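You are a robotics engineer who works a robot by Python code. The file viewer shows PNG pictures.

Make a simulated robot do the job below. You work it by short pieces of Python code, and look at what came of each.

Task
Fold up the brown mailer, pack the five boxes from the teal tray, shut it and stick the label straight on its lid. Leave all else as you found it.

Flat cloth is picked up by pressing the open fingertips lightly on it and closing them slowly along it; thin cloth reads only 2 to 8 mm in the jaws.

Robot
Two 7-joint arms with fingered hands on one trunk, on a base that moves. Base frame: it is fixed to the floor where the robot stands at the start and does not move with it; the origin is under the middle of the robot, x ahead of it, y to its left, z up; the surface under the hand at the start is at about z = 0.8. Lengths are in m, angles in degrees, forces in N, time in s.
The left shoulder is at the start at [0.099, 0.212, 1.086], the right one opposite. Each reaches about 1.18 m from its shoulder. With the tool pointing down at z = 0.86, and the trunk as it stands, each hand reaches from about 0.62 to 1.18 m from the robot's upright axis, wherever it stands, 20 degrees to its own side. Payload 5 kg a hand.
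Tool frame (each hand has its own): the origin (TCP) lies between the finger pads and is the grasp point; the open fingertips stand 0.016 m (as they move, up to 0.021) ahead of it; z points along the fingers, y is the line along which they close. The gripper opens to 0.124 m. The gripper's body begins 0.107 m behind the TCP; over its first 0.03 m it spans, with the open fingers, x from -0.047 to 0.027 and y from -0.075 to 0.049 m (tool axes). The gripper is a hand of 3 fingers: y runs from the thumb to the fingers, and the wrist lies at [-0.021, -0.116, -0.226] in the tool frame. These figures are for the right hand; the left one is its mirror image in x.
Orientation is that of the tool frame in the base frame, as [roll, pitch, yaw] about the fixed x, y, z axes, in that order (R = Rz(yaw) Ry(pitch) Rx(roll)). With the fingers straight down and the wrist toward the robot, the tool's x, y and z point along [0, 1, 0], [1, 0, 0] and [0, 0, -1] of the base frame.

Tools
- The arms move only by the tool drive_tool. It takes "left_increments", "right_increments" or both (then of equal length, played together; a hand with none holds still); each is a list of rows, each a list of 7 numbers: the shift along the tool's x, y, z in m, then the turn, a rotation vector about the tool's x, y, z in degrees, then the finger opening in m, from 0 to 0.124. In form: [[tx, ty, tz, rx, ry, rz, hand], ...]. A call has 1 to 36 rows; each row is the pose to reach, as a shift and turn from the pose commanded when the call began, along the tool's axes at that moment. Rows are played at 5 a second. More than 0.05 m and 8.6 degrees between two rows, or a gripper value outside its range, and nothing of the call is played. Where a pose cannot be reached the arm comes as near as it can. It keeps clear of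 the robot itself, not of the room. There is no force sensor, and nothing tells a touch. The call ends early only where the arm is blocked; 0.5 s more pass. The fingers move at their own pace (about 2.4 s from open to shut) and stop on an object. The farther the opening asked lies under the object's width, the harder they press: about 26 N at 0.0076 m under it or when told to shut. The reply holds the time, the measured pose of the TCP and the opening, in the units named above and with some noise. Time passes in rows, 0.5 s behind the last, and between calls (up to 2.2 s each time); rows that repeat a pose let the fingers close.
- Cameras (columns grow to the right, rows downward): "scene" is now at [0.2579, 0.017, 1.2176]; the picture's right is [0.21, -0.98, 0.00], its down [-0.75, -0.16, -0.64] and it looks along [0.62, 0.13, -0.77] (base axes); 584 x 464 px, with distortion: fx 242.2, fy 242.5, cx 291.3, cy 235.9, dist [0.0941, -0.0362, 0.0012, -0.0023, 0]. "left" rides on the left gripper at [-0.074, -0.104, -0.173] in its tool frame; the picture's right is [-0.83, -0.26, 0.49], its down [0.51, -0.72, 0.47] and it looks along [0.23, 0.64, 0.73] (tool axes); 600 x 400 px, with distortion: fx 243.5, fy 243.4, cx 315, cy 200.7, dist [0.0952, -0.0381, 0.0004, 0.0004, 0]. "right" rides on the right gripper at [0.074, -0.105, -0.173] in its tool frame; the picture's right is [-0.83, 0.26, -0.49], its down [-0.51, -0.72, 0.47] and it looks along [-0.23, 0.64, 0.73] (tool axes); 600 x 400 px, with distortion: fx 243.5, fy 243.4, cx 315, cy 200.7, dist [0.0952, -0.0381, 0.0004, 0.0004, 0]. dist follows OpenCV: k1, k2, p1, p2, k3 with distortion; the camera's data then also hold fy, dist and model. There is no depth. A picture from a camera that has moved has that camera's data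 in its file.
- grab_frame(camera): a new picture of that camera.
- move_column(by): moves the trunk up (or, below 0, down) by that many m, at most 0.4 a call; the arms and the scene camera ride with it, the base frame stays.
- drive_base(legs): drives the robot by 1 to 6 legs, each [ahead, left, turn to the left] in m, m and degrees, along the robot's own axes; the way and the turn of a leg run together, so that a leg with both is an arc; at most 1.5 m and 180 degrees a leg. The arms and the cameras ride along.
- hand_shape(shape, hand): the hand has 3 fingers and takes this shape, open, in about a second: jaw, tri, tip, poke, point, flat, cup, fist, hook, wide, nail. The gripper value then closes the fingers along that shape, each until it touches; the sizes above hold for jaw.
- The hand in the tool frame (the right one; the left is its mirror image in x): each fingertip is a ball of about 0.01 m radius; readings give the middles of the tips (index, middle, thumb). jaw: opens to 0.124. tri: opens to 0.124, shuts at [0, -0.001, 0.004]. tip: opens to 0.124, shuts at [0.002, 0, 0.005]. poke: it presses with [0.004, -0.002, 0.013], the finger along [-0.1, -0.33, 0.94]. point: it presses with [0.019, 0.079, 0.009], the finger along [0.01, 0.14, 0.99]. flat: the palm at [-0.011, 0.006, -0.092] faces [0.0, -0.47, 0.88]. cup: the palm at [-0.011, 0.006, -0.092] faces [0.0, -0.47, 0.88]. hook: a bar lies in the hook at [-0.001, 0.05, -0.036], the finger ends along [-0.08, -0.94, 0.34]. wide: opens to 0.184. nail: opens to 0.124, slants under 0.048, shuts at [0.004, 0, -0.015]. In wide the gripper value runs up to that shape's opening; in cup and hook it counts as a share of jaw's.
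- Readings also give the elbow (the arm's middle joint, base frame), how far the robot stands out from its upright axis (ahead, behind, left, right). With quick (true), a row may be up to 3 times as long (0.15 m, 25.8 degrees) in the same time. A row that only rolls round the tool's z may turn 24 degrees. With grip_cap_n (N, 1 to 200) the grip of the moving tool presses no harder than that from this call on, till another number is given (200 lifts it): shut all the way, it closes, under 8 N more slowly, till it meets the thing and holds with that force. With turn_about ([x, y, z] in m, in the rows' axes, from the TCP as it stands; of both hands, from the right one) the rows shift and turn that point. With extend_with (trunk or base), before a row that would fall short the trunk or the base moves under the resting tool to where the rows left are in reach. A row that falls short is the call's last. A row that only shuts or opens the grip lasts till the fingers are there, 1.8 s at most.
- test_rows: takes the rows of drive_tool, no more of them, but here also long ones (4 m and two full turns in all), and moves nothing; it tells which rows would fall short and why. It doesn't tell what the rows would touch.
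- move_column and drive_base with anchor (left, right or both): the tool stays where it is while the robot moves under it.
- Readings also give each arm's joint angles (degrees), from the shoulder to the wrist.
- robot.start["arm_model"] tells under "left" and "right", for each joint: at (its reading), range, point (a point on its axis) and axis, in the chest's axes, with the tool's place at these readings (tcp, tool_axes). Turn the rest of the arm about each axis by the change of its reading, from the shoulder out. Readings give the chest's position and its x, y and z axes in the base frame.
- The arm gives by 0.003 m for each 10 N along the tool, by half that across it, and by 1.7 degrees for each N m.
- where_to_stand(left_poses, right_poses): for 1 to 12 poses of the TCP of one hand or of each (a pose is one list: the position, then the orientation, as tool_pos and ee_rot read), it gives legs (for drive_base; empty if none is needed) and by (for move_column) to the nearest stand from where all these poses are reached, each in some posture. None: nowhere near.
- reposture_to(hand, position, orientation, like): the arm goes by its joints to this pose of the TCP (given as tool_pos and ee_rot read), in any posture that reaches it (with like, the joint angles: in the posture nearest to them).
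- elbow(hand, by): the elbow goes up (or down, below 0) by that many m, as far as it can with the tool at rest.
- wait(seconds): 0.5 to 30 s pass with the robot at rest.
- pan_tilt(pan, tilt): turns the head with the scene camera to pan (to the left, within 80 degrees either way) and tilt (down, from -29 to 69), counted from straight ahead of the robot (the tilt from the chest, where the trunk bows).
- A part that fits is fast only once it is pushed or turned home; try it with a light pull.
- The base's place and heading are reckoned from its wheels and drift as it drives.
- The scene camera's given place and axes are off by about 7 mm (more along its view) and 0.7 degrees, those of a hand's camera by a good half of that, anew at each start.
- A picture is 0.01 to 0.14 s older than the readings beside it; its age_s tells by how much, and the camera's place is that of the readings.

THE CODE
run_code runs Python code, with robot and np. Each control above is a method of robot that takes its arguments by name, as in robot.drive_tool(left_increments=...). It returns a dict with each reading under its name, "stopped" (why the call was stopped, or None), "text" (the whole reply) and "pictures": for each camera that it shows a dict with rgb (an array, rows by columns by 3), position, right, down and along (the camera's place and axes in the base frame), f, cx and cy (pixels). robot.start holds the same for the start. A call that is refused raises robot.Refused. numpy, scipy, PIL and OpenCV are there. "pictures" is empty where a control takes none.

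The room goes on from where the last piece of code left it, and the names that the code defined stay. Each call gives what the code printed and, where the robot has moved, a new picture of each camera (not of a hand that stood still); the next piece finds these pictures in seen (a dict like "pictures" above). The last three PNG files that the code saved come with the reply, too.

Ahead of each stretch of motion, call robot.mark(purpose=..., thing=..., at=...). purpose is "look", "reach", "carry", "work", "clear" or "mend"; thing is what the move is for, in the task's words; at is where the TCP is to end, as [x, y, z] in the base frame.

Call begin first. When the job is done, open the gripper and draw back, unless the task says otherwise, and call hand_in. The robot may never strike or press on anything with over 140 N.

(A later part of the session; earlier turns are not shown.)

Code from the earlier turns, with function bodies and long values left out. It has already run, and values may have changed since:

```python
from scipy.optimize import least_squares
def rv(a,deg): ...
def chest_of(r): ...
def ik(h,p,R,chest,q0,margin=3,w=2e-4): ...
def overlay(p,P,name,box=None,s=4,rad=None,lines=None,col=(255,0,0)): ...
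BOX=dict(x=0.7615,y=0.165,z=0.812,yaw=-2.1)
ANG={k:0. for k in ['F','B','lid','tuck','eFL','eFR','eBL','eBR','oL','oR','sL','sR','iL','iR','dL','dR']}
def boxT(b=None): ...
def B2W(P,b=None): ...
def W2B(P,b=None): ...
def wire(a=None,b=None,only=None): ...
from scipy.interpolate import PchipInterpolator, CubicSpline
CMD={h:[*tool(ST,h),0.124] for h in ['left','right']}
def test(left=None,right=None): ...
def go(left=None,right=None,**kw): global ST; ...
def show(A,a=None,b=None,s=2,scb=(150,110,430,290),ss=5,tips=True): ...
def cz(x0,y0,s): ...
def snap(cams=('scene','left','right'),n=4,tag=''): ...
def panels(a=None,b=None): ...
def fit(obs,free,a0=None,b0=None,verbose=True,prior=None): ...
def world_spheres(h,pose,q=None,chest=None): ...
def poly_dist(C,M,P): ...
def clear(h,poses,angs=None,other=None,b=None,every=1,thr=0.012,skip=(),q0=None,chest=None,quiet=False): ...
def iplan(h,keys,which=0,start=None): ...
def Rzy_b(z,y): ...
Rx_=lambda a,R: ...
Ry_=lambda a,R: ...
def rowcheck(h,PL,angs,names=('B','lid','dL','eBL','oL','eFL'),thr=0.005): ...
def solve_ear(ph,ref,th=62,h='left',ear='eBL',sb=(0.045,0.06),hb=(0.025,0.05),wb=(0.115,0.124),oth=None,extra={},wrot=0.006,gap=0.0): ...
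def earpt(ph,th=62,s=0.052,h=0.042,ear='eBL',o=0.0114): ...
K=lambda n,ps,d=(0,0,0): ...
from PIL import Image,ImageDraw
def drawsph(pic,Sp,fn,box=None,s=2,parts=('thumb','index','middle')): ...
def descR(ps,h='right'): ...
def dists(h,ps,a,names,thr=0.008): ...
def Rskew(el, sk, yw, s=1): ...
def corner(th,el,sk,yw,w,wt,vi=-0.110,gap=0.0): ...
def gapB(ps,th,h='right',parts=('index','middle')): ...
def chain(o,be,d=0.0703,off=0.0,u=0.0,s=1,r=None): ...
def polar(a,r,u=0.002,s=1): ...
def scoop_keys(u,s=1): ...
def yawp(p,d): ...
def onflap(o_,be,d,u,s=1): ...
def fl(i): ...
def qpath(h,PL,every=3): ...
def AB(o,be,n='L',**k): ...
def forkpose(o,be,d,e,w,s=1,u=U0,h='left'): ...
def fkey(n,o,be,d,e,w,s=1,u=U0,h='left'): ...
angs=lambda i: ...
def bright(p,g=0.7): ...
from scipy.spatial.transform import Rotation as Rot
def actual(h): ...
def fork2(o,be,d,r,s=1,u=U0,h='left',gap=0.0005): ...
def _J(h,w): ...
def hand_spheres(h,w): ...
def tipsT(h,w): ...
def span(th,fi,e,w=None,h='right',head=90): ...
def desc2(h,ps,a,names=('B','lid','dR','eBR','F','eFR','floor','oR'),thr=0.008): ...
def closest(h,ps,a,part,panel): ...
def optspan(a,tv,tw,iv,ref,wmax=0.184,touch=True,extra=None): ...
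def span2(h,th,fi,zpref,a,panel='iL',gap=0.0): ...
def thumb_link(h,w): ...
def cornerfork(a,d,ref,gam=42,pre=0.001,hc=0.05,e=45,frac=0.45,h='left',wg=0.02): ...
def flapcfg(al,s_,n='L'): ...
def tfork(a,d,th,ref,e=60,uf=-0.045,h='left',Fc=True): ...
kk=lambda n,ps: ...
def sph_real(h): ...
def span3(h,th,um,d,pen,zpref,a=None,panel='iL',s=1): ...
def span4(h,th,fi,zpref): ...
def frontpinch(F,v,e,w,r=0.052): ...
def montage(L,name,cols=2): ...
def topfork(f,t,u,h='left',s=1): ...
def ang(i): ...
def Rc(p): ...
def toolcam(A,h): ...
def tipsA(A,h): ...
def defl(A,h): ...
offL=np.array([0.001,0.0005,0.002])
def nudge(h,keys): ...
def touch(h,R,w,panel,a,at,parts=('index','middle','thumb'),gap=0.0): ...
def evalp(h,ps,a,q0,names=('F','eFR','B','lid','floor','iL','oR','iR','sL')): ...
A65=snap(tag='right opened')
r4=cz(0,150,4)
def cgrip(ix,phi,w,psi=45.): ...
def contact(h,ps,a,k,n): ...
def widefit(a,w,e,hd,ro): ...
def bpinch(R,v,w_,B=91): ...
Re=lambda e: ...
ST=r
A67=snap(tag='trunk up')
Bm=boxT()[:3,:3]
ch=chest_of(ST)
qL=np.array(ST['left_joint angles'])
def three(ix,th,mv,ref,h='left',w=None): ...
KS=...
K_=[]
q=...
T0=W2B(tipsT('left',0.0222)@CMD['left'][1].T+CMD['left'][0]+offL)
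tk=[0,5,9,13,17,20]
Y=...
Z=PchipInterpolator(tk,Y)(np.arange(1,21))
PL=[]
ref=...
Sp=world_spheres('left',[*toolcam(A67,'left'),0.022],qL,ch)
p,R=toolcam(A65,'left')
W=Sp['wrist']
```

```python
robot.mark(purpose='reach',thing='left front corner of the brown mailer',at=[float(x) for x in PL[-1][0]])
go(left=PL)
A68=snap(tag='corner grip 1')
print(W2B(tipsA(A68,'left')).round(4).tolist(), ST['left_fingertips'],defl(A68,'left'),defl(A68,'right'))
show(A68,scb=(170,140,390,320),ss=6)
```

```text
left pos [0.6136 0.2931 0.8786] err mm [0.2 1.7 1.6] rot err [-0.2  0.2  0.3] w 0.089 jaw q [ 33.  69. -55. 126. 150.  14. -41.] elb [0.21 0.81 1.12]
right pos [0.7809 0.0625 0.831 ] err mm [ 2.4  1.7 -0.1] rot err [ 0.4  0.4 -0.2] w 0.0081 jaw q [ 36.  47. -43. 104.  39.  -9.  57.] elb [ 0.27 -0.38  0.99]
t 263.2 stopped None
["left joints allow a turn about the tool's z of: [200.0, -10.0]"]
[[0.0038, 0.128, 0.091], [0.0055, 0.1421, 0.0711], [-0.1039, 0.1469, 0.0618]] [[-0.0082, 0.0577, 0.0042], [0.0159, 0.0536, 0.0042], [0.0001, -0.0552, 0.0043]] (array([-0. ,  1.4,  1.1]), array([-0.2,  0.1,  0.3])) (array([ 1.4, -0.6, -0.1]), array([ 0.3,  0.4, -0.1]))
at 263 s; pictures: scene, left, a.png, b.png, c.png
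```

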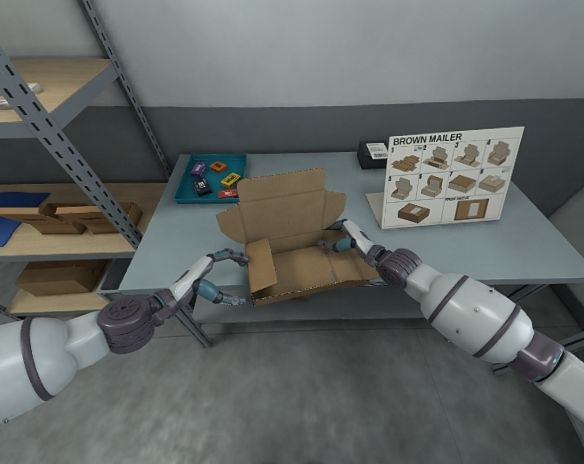

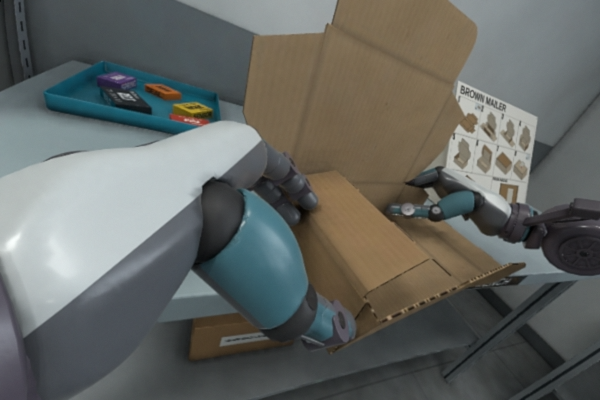

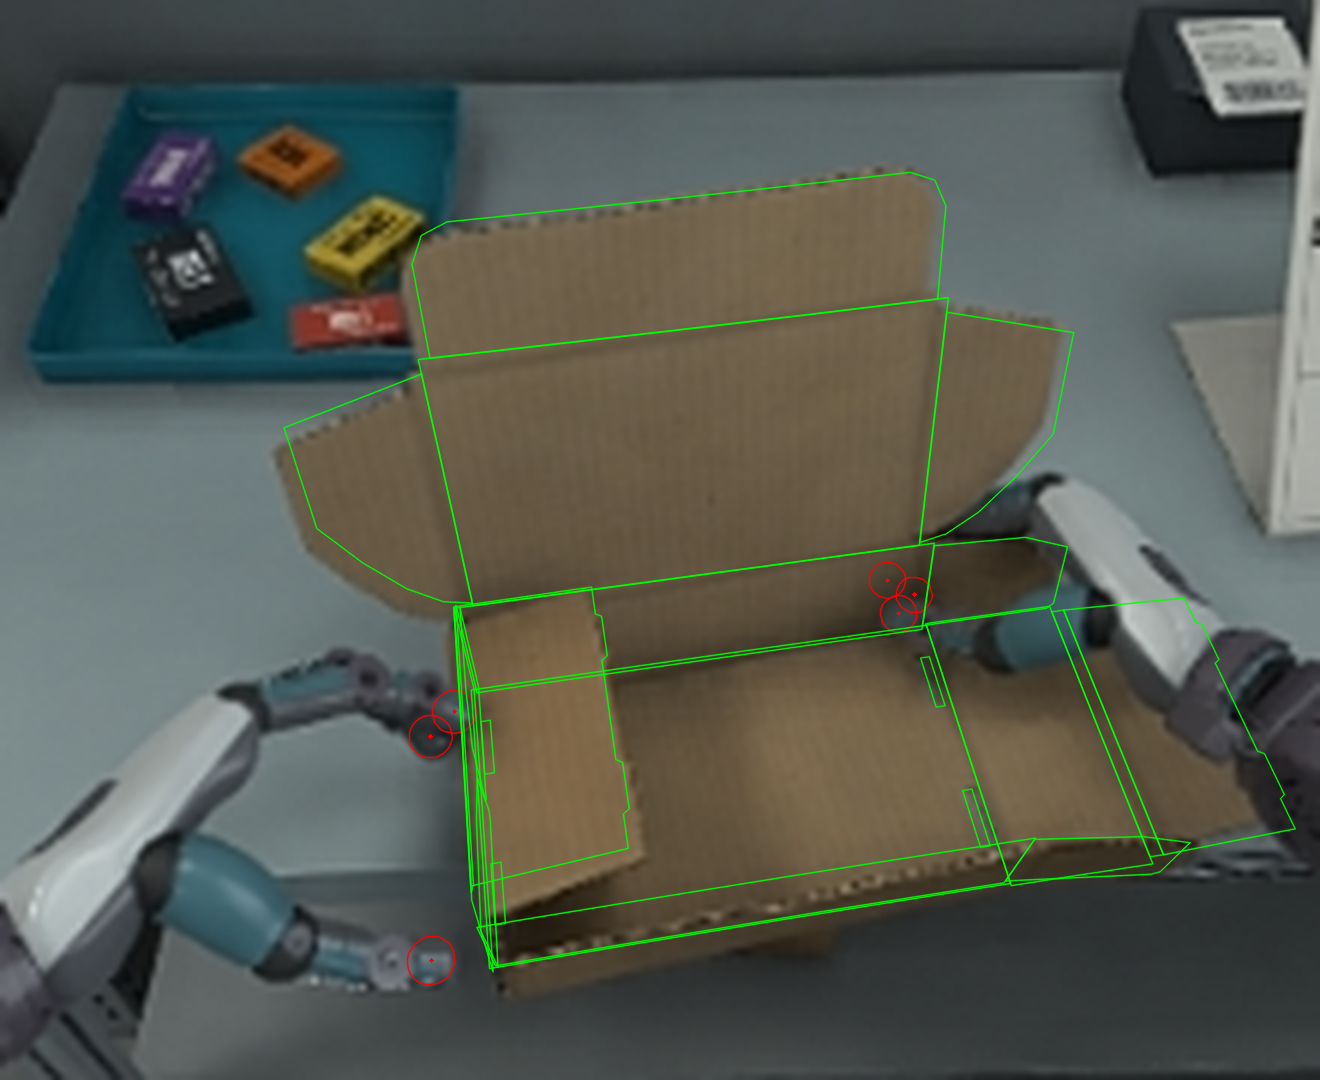

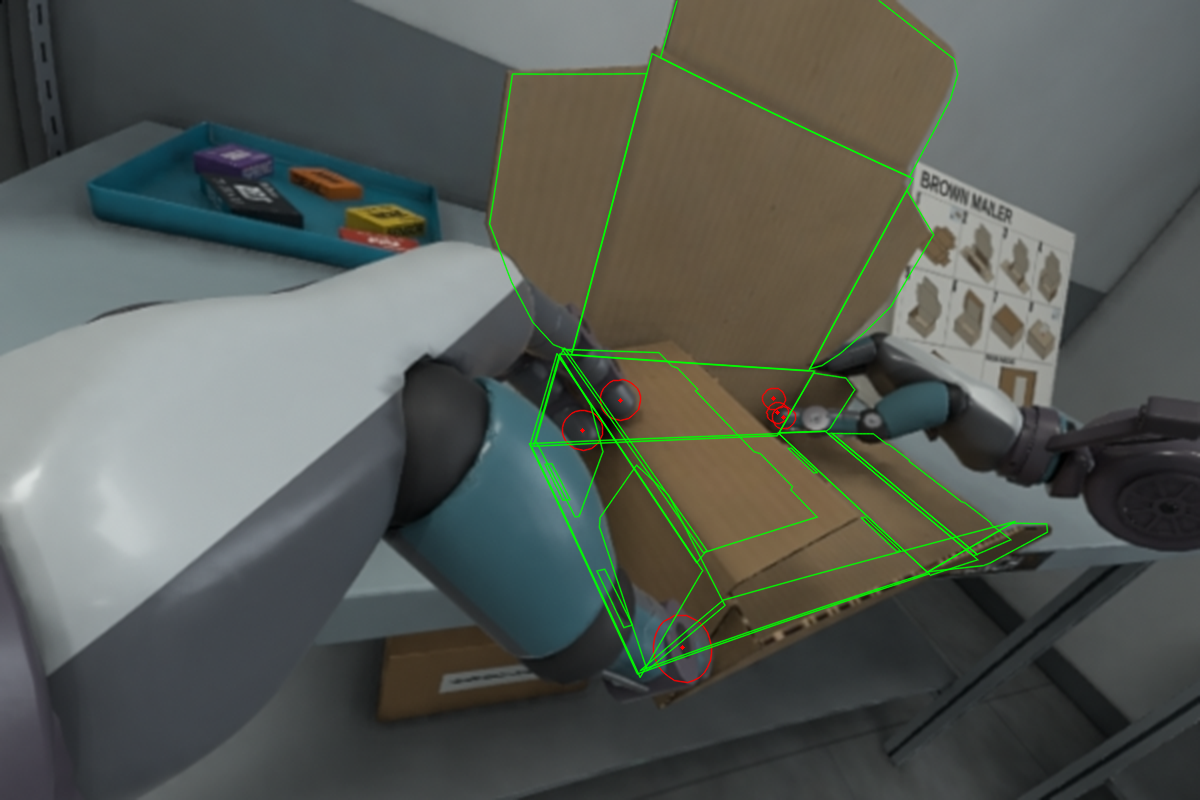

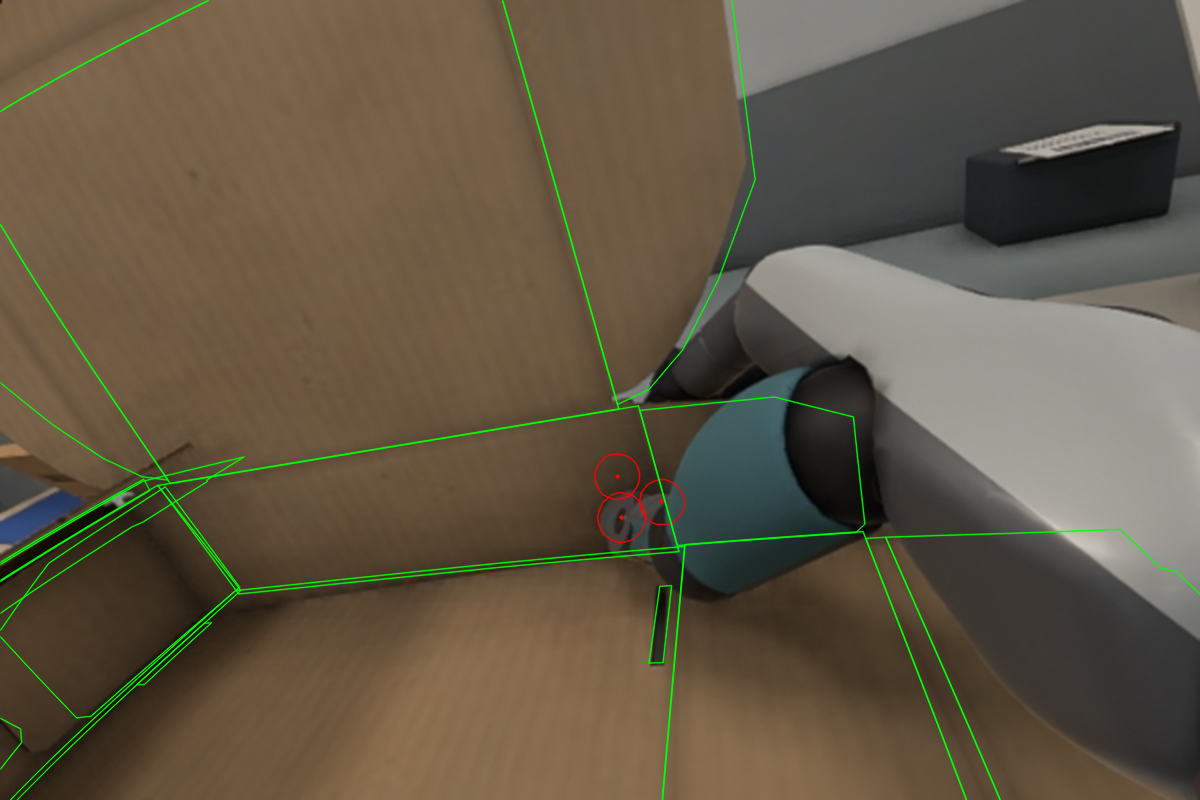

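```python
overlay(A68['scene'],None,'a.png',(170,140,390,320),6)
overlay(bright(A68['left']),None,'b.png',(230,130,540,370),4)
im=overlay(A68['right'],None,None,(0,150,350,400),4); Image.fromarray(np.clip(im*1.9,0,255).astype(np.uint8)).save('c.png')
```

```text
at 263 s; pictures: a.png, b.png, c.png
```

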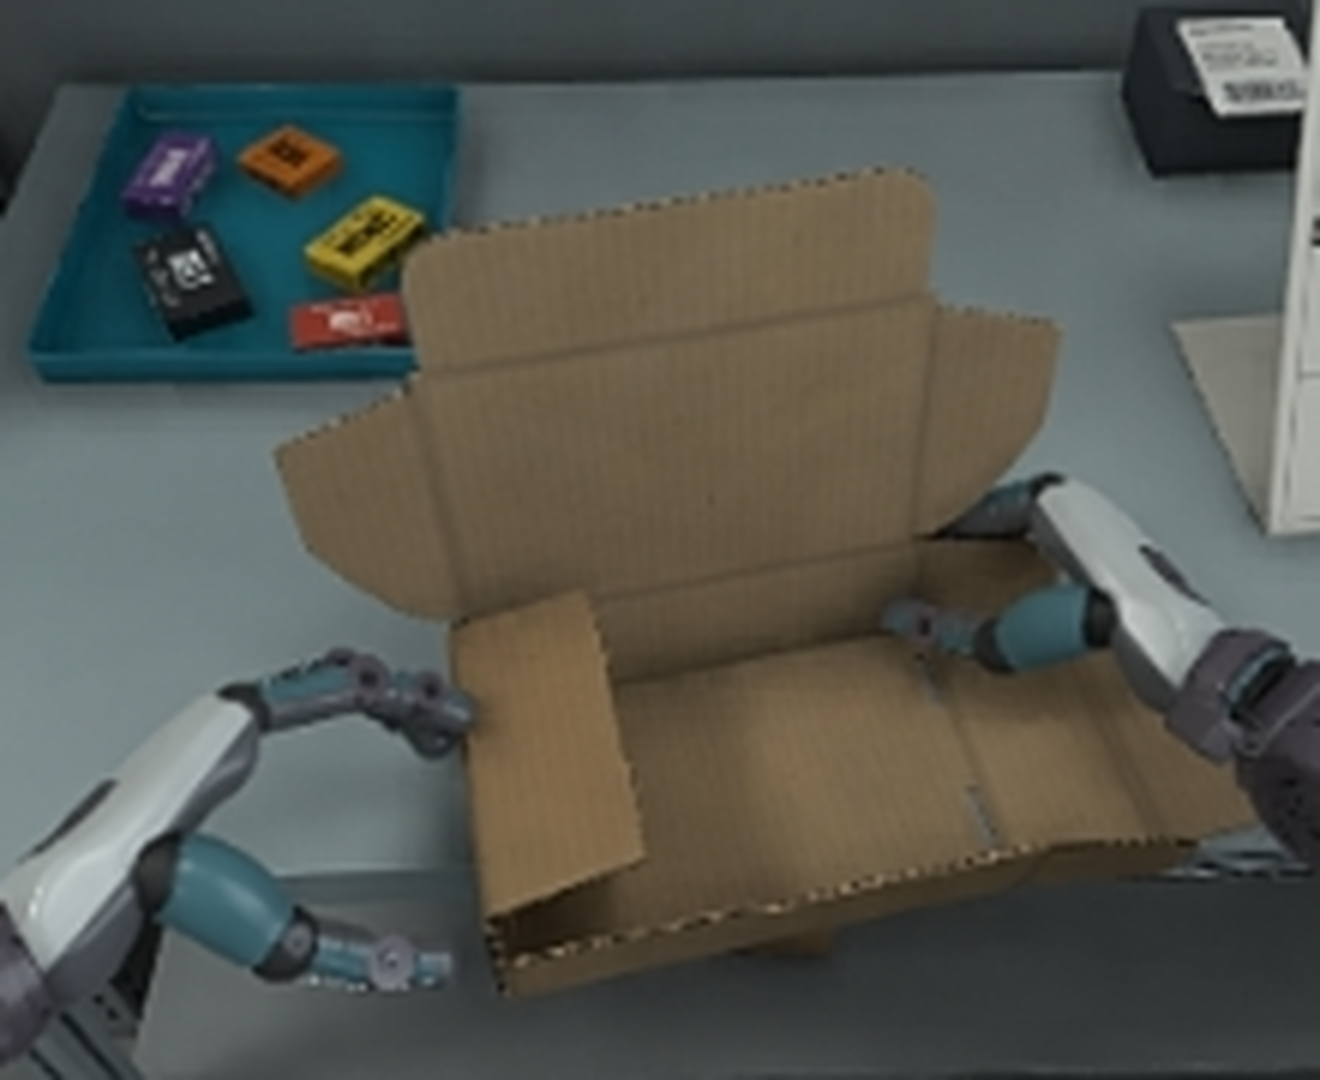

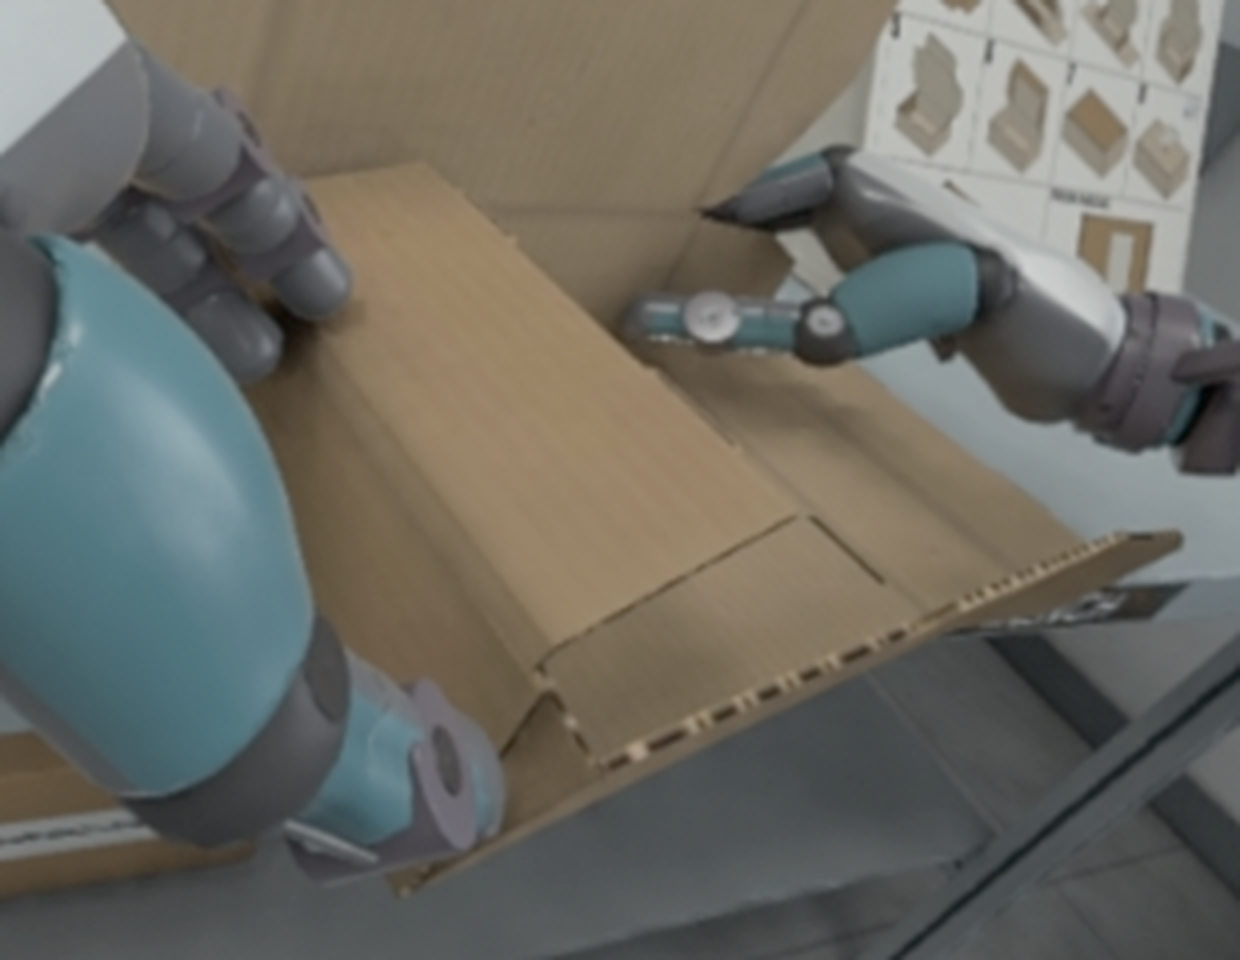

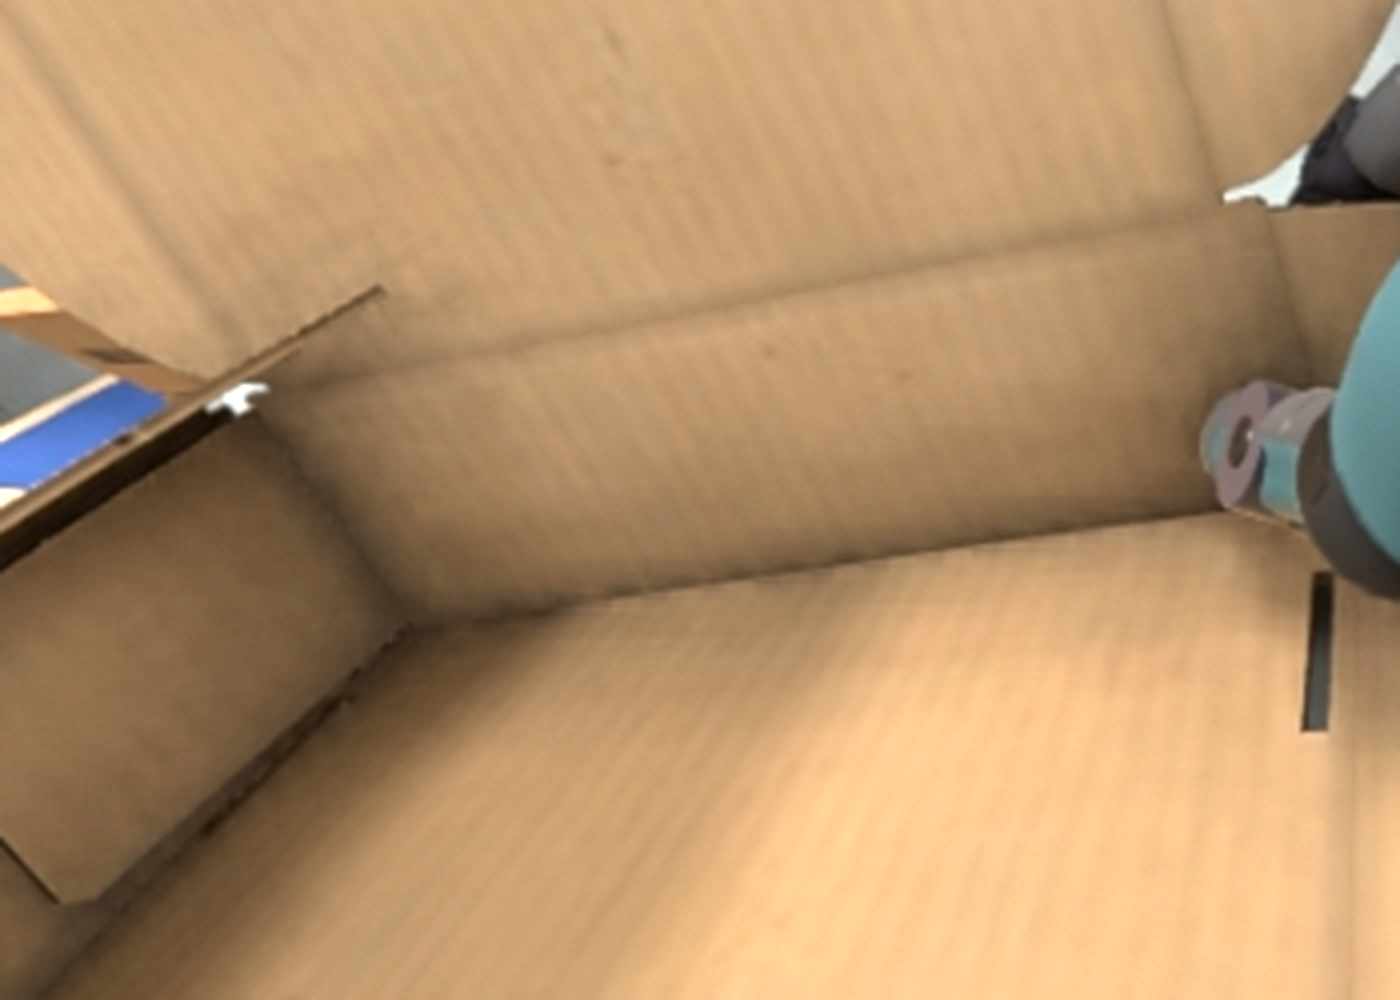

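```python
cS,cL,cR=A68['scene'],A68['left'],A68['right']; s6=cz(170,140,6); l4b=cz(230,130,4)
oS_=[(cS,'dL',(.286,.181),s6(274,452)),(cS,'dR',(.286,-.181),s6(1061,326)),(cS,'lid',(.315,.118),s6(412,377)),(cS,'lid',(.315,-.118),s6(932,295)),
(cS,'iL',(-.0757,.2793,-.0014),s6(645,857)),(cS,'iL',(.0757,.2793,-.0014),s6(586,591)),(cS,'F',(-.155,.1262,-.0014),s6(500,966)),(cS,'floor',(-.0265,-.1225),s6(972,786)),(cS,'floor',(-.06,-.1225),s6(991,842)),(cS,'iL',(-.079,.209,-.0014),s6(488,920))]
oL_=[(cL,'iL',(-.0757,.2793,-.0028),l4b(798,513)),(cL,'iL',(.0757,.2793,-.0028),l4b(423,162)),(cL,'iL',(-.079,.209,-.0014),l4b(545,660)),(cL,'F',(-.155,.1262,-.0014),l4b(603,768)),(cL,'floor',(-.0818,.1285,-.0014),l4b(403,893)),(cL,'floor',(-.06,-.1225),l4b(885,582)),(cL,'floor',(-.0265,-.1225),l4b(810,517)),(cL,'lid',(.155,-.118),l4b(703,213))]
oR_=[(cR,'iL',(.0757,.2793,-.0014),r4(383,290)),(cR,'floor',(.0804,.1248),r4(412,628)),(cR,'floor',(.0265,-.1225),r4(1314,731)),(cR,'floor',(.06,-.1225),r4(1323,572)),(cR,'B',(.155,-.1262),r4(1264,203)),(cR,'floor',((.0804,.12),(.0804,-.12)),r4(1200,515)),
(cR,'eBL',(.0852,.199),r4(98,900)),(cR,'eBL',(.089,.2025),r4(58,905))]
a,b=fit(oS_+oL_+oR_,['x','y','yaw','z','roll','pitch','B','lid','F','oL','iL','eBL'],a0=dict(oL=90,sL=12,iL=65,B=88))
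T=tipsA(A68,'left'); Pn=panels(a,b); print(W2B(T,b).round(4).tolist(),[ (poly_dist(T,*Pn[n])).round(4) for n in ('oL','iL')])
aL,bL=fit(oL_,['x','y','z','yaw','F','oL','iL'],a0=a,b0=b); Pn=panels(aL,bL); print(W2B(T,bL).round(4).tolist(),[ (poly_dist(T,*Pn[n])).round(4) for n in ('oL','iL')])
overlay(cL,T,'b.png',(230,130,540,370),4,0.01,lines=wire(a,b))
```

```text
{'x': (np.float64(0.6791), np.float64(0.5)), 'y': (np.float64(0.1559), np.float64(0.5)), 'yaw': (np.float64(12.5011), np.float64(0.2)), 'z': (np.float64(0.8018), np.float64(0.6)), 'roll': (np.float64(-0.4334), np.float64(0.2)), 'pitch': (np.float64(-1.1569), np.float64(0.3)), 'B': (np.float64(88.0), np.float64(1.0)), 'lid': (np.float64(-4.1), np.float64(1.8)), 'F': (np.float64(78.1), np.float64(0.6)), 'oL': (np.float64(90.8), np.float64(0.7)), 'iL': (np.float64(62.7), np.float64(1.0)), 'eBL': (np.float64(83.0), np.float64(2.6))}
res [0.2 0.4 0.6 0.9 0.9 0.4 0.6 0.8 1.1 0.3 0.4 0.3 3.3 0.3 0.4 0.4 0.6 2.1 1.1 3.2 0.7 0.3 2.  0.1 1.  1.5]
[[0.0203, 0.1289, 0.0925], [0.0223, 0.143, 0.0726], [-0.0869, 0.1538, 0.0656]] [array([0.0195, 0.0136, 0.0246]), array([0.0128, 0.0161, 0.0298])]
{'x': (np.float64(0.6788), np.float64(1.1)), 'y': (np.float64(0.156), np.float64(1.8)), 'z': (np.float64(0.8022), np.float64(1.9)), 'yaw': (np.float64(12.4399), np.float64(0.2)), 'F': (np.float64(78.2), np.float64(0.7)), 'oL': (np.float64(89.2), np.float64(1.1)), 'iL': (np.float64(63.6), np.float64(1.5))}
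res [1.  1.1 1.3 0.2 0.5 0.5 0.8 1.9]
[[0.0204, 0.1288, 0.0921], [0.0225, 0.1429, 0.0722], [-0.0867, 0.1536, 0.0653]] [array([0.0192, 0.0114, 0.0225]), array([0.0118, 0.0141, 0.0278])]
at 263 s; pictures: b.png
```

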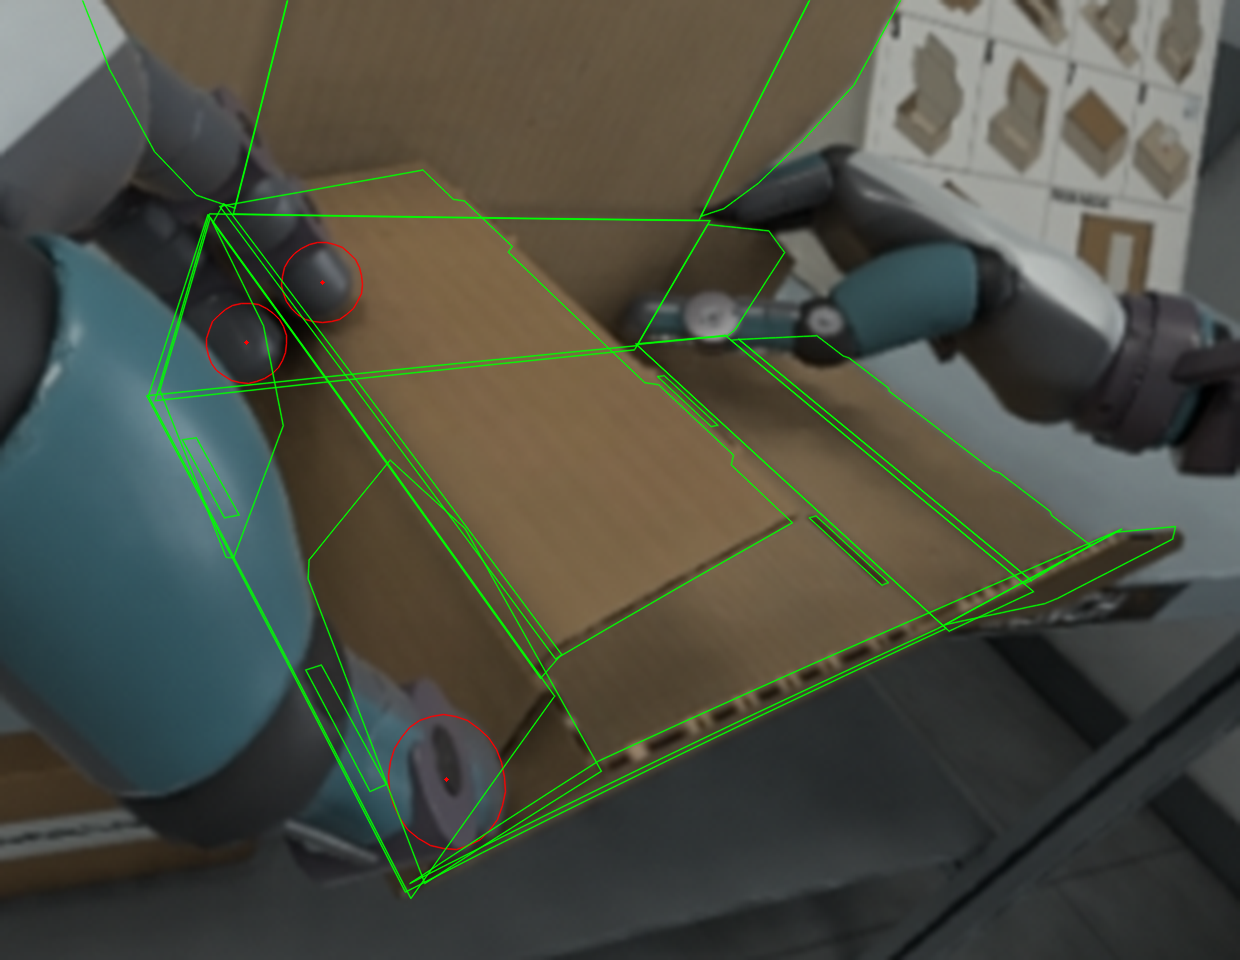

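```python
BOX.update(x=0.679,y=0.156,yaw=12.5); Bm=boxT()[:3,:3]; ANG.update(F=78,B=88,oL=89,sL=12,iL=64,lid=-4)
offL=np.array([0.0,0.0014,0.0011])
def rows3(keys,T0=None,h='left'):
    """keys (n, index, thumb, middle v) in the box frame -> commanded poses"""
    p0,R0,w0=CMD[h]; T0=W2B(tipsT(h,w0)@R0.T+p0+offL) if T0 is None else T0
    tk=np.r_[0,np.cumsum([k[0] for k in keys])]; Y=np.array([np.r_[T0[0],T0[2],T0[1,1]]]+[np.r_[k[1],k[2],k[3]] for k in keys])
    Z=PchipInterpolator(tk,Y)(np.arange(1,tk[-1]+1)); ref=R0; out=[]; wl=w0
    for z in Z:
        ps=three(z[:3],z[3:6],z[6],ref); ps=three(z[:3],z[3:6],z[6],ref,w=max(ps[2],wl)); wl=ps[2]; ref=ps[1]; out.append([ps[0]-offL,ps[1],ps[2]])
    return out
print(W2B(tipsT('left',CMD['left'][2])@CMD['left'][1].T+CMD['left'][0]+offL).round(4))
PL=rows3([(4,(0.020,0.1275,0.092),(-0.111,0.145,0.060),0.1412),(4,(0.020,0.1265,0.092),(-0.107,0.108,0.050),0.1402)])
piv=B2W([0.082,-0.113,0.025]); Rz_=rv([0,0,1],-7.0)
p1,R1,w1=PL[-1]; PL2=[]
for s_ in np.linspace(0,1,8)[1:]:
    s_=0.5*s_+0.5*(3*s_*s_-2*s_**3); Rr=rv([0,0,1],-7.0*s_); PL2.append([piv+Rr@(p1+Bm@np.array([0.015*s_,0,0])-piv),Rr@R1,w1])
print([round(p[2],3) for p in PL]); PLa=PL+PL2
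test(left=PLa)
rowcheck('left',[[p+offL,R,w] for p,R,w in PL],lambda i:{},names=('F','oL','sL','iL','dL','eFL'),thr=0.005)
b2=dict(BOX); c=piv+Rz_@(B2W([0,0,0])-piv); b2.update(x=c[0],y=c[1],yaw=5.5); print(b2,W2B(tipsT('left',w1)@PL2[-1][1].T+PL2[-1][0]+offL,b2).round(4))
```

```text
[[ 0.0168  0.1288  0.0906]
 [ 0.0234  0.1421  0.0711]
 [-0.0889  0.1554  0.0621]]
[0.102, 0.109, 0.114, 0.116, 0.116, 0.116, 0.116, 0.116]
left 15 rows, max step [0.008 5.347]
every row is in reach
left fingertips at the last pose, as now bent (base frame): [[0.706, 0.295, 0.893], [0.702, 0.307, 0.871], [0.602, 0.268, 0.856]]
0 {} th [-0.097  0.155  0.062] ix [0.018 0.128 0.091] {'in-sL': 1, 'in-iL': 1, 'mi-oL': 0, 'mi-sL': 0, 'mi-iL': 3}
1 {} th [-0.104  0.152  0.061] ix [0.019 0.128 0.092] {'in-sL': 2, 'in-iL': 1, 'mi-oL': 0, 'mi-sL': 0, 'mi-iL': 3}
2 {} th [-0.109  0.149  0.061] ix [0.02  0.128 0.092] {'in-sL': 2, 'in-iL': 1, 'mi-oL': 0, 'mi-sL': 0, 'mi-iL': 2}
3 {} th [-0.111  0.145  0.06 ] ix [0.02  0.127 0.092] {'in-sL': 2, 'in-iL': 1, 'mi-oL': 0, 'mi-sL': 0, 'mi-iL': 2}
4 {} th [-0.111  0.139  0.059] ix [0.02  0.127 0.092] {'in-sL': 2, 'in-iL': 1, 'mi-oL': -1, 'mi-sL': -1, 'mi-iL': 2}
5 {} th [-0.111  0.131  0.056] ix [0.02  0.127 0.092] {'in-sL': 2, 'in-iL': 1, 'mi-oL': -1, 'mi-sL': -1, 'mi-iL': 2}
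6 {} th [-0.11   0.12   0.053] ix [0.02  0.127 0.092] {'in-sL': 2, 'in-iL': 1, 'mi-oL': -1, 'mi-sL': -1, 'mi-iL': 2, 'th-F': 3, 'th-eFL': 3}
7 {} th [-0.108  0.108  0.05 ] ix [0.02  0.127 0.092] {'in-sL': 2, 'in-iL': 1, 'mi-oL': -1, 'mi-sL': -1, 'mi-iL': 2, 'th-F': 0, 'th-eFL': 0}
{'x': np.float64(0.6910608906577803), 'y': np.float64(0.16804701824747625), 'z': 0.8027, 'yaw': 5.5} [[ 0.0348  0.1265  0.092 ]
 [ 0.0379  0.1402  0.0719]
 [-0.0931  0.1079  0.0497]]
at 263 s; pictures: scene
```

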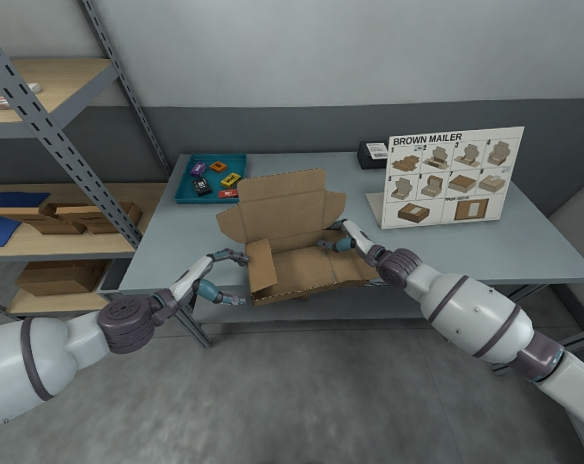

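```python
robot.mark(purpose='work',thing='front wall of the brown mailer',at=[float(x) for x in PLa[-1][0]])
go(left=PLa)
A69=snap(tag='corner grip, F pushed')
BOX.update(b2); Bm=boxT()[:3,:3]; ANG.update(F=90)
print(W2B(tipsA(A69,'left')).round(4).tolist(), ST['left_fingertips'],defl(A69,'left'),defl(A69,'right'))
def picks(A):
    overlay(A['scene'],None,'a.png',(170,140,390,320),6)
    overlay(bright(A['left']),None,'b.png',(230,130,540,370),4)
    im=overlay(A['right'],None,None,(0,150,350,400),4); Image.fromarray(np.clip(im*1.9,0,255).astype(np.uint8)).save('c.png')
picks(A69)
```

```text
left pos [0.6524 0.2889 0.8718] err mm [2.4 3.1 0.9] rot err [-0.1  0.3  1.3] w 0.1143 jaw q [ 28.  62. -53. 126. 137.  30. -31.] elb [0.21 0.78 1.07]
right pos [0.7803 0.0584 0.8318] err mm [ 1.8 -2.4  0.7] rot err [ 0.4  0.4 -0.4] w 0.0074 jaw q [ 36.  47. -43. 104.  39. -10.  57.] elb [ 0.27 -0.38  0.98]
t 266.7 stopped None
["left joints allow a turn about the tool's z of: [20.0, -20.0]"]
[[0.0346, 0.1288, 0.0894], [0.0366, 0.143, 0.0699], [-0.0936, 0.1074, 0.0482]] [[-0.0083, 0.0681, 0.0059], [0.0159, 0.0679, 0.0053], [0.0001, -0.0679, 0.0031]] (array([-1. ,  2.9, -0.5]), array([-0.1,  0.4,  1.3])) (array([ 3.5, -1.8, -0.4]), array([ 0.4,  0.5, -0.5]))
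at 267 s; pictures: scene, left, a.png, b.png, c.png
```

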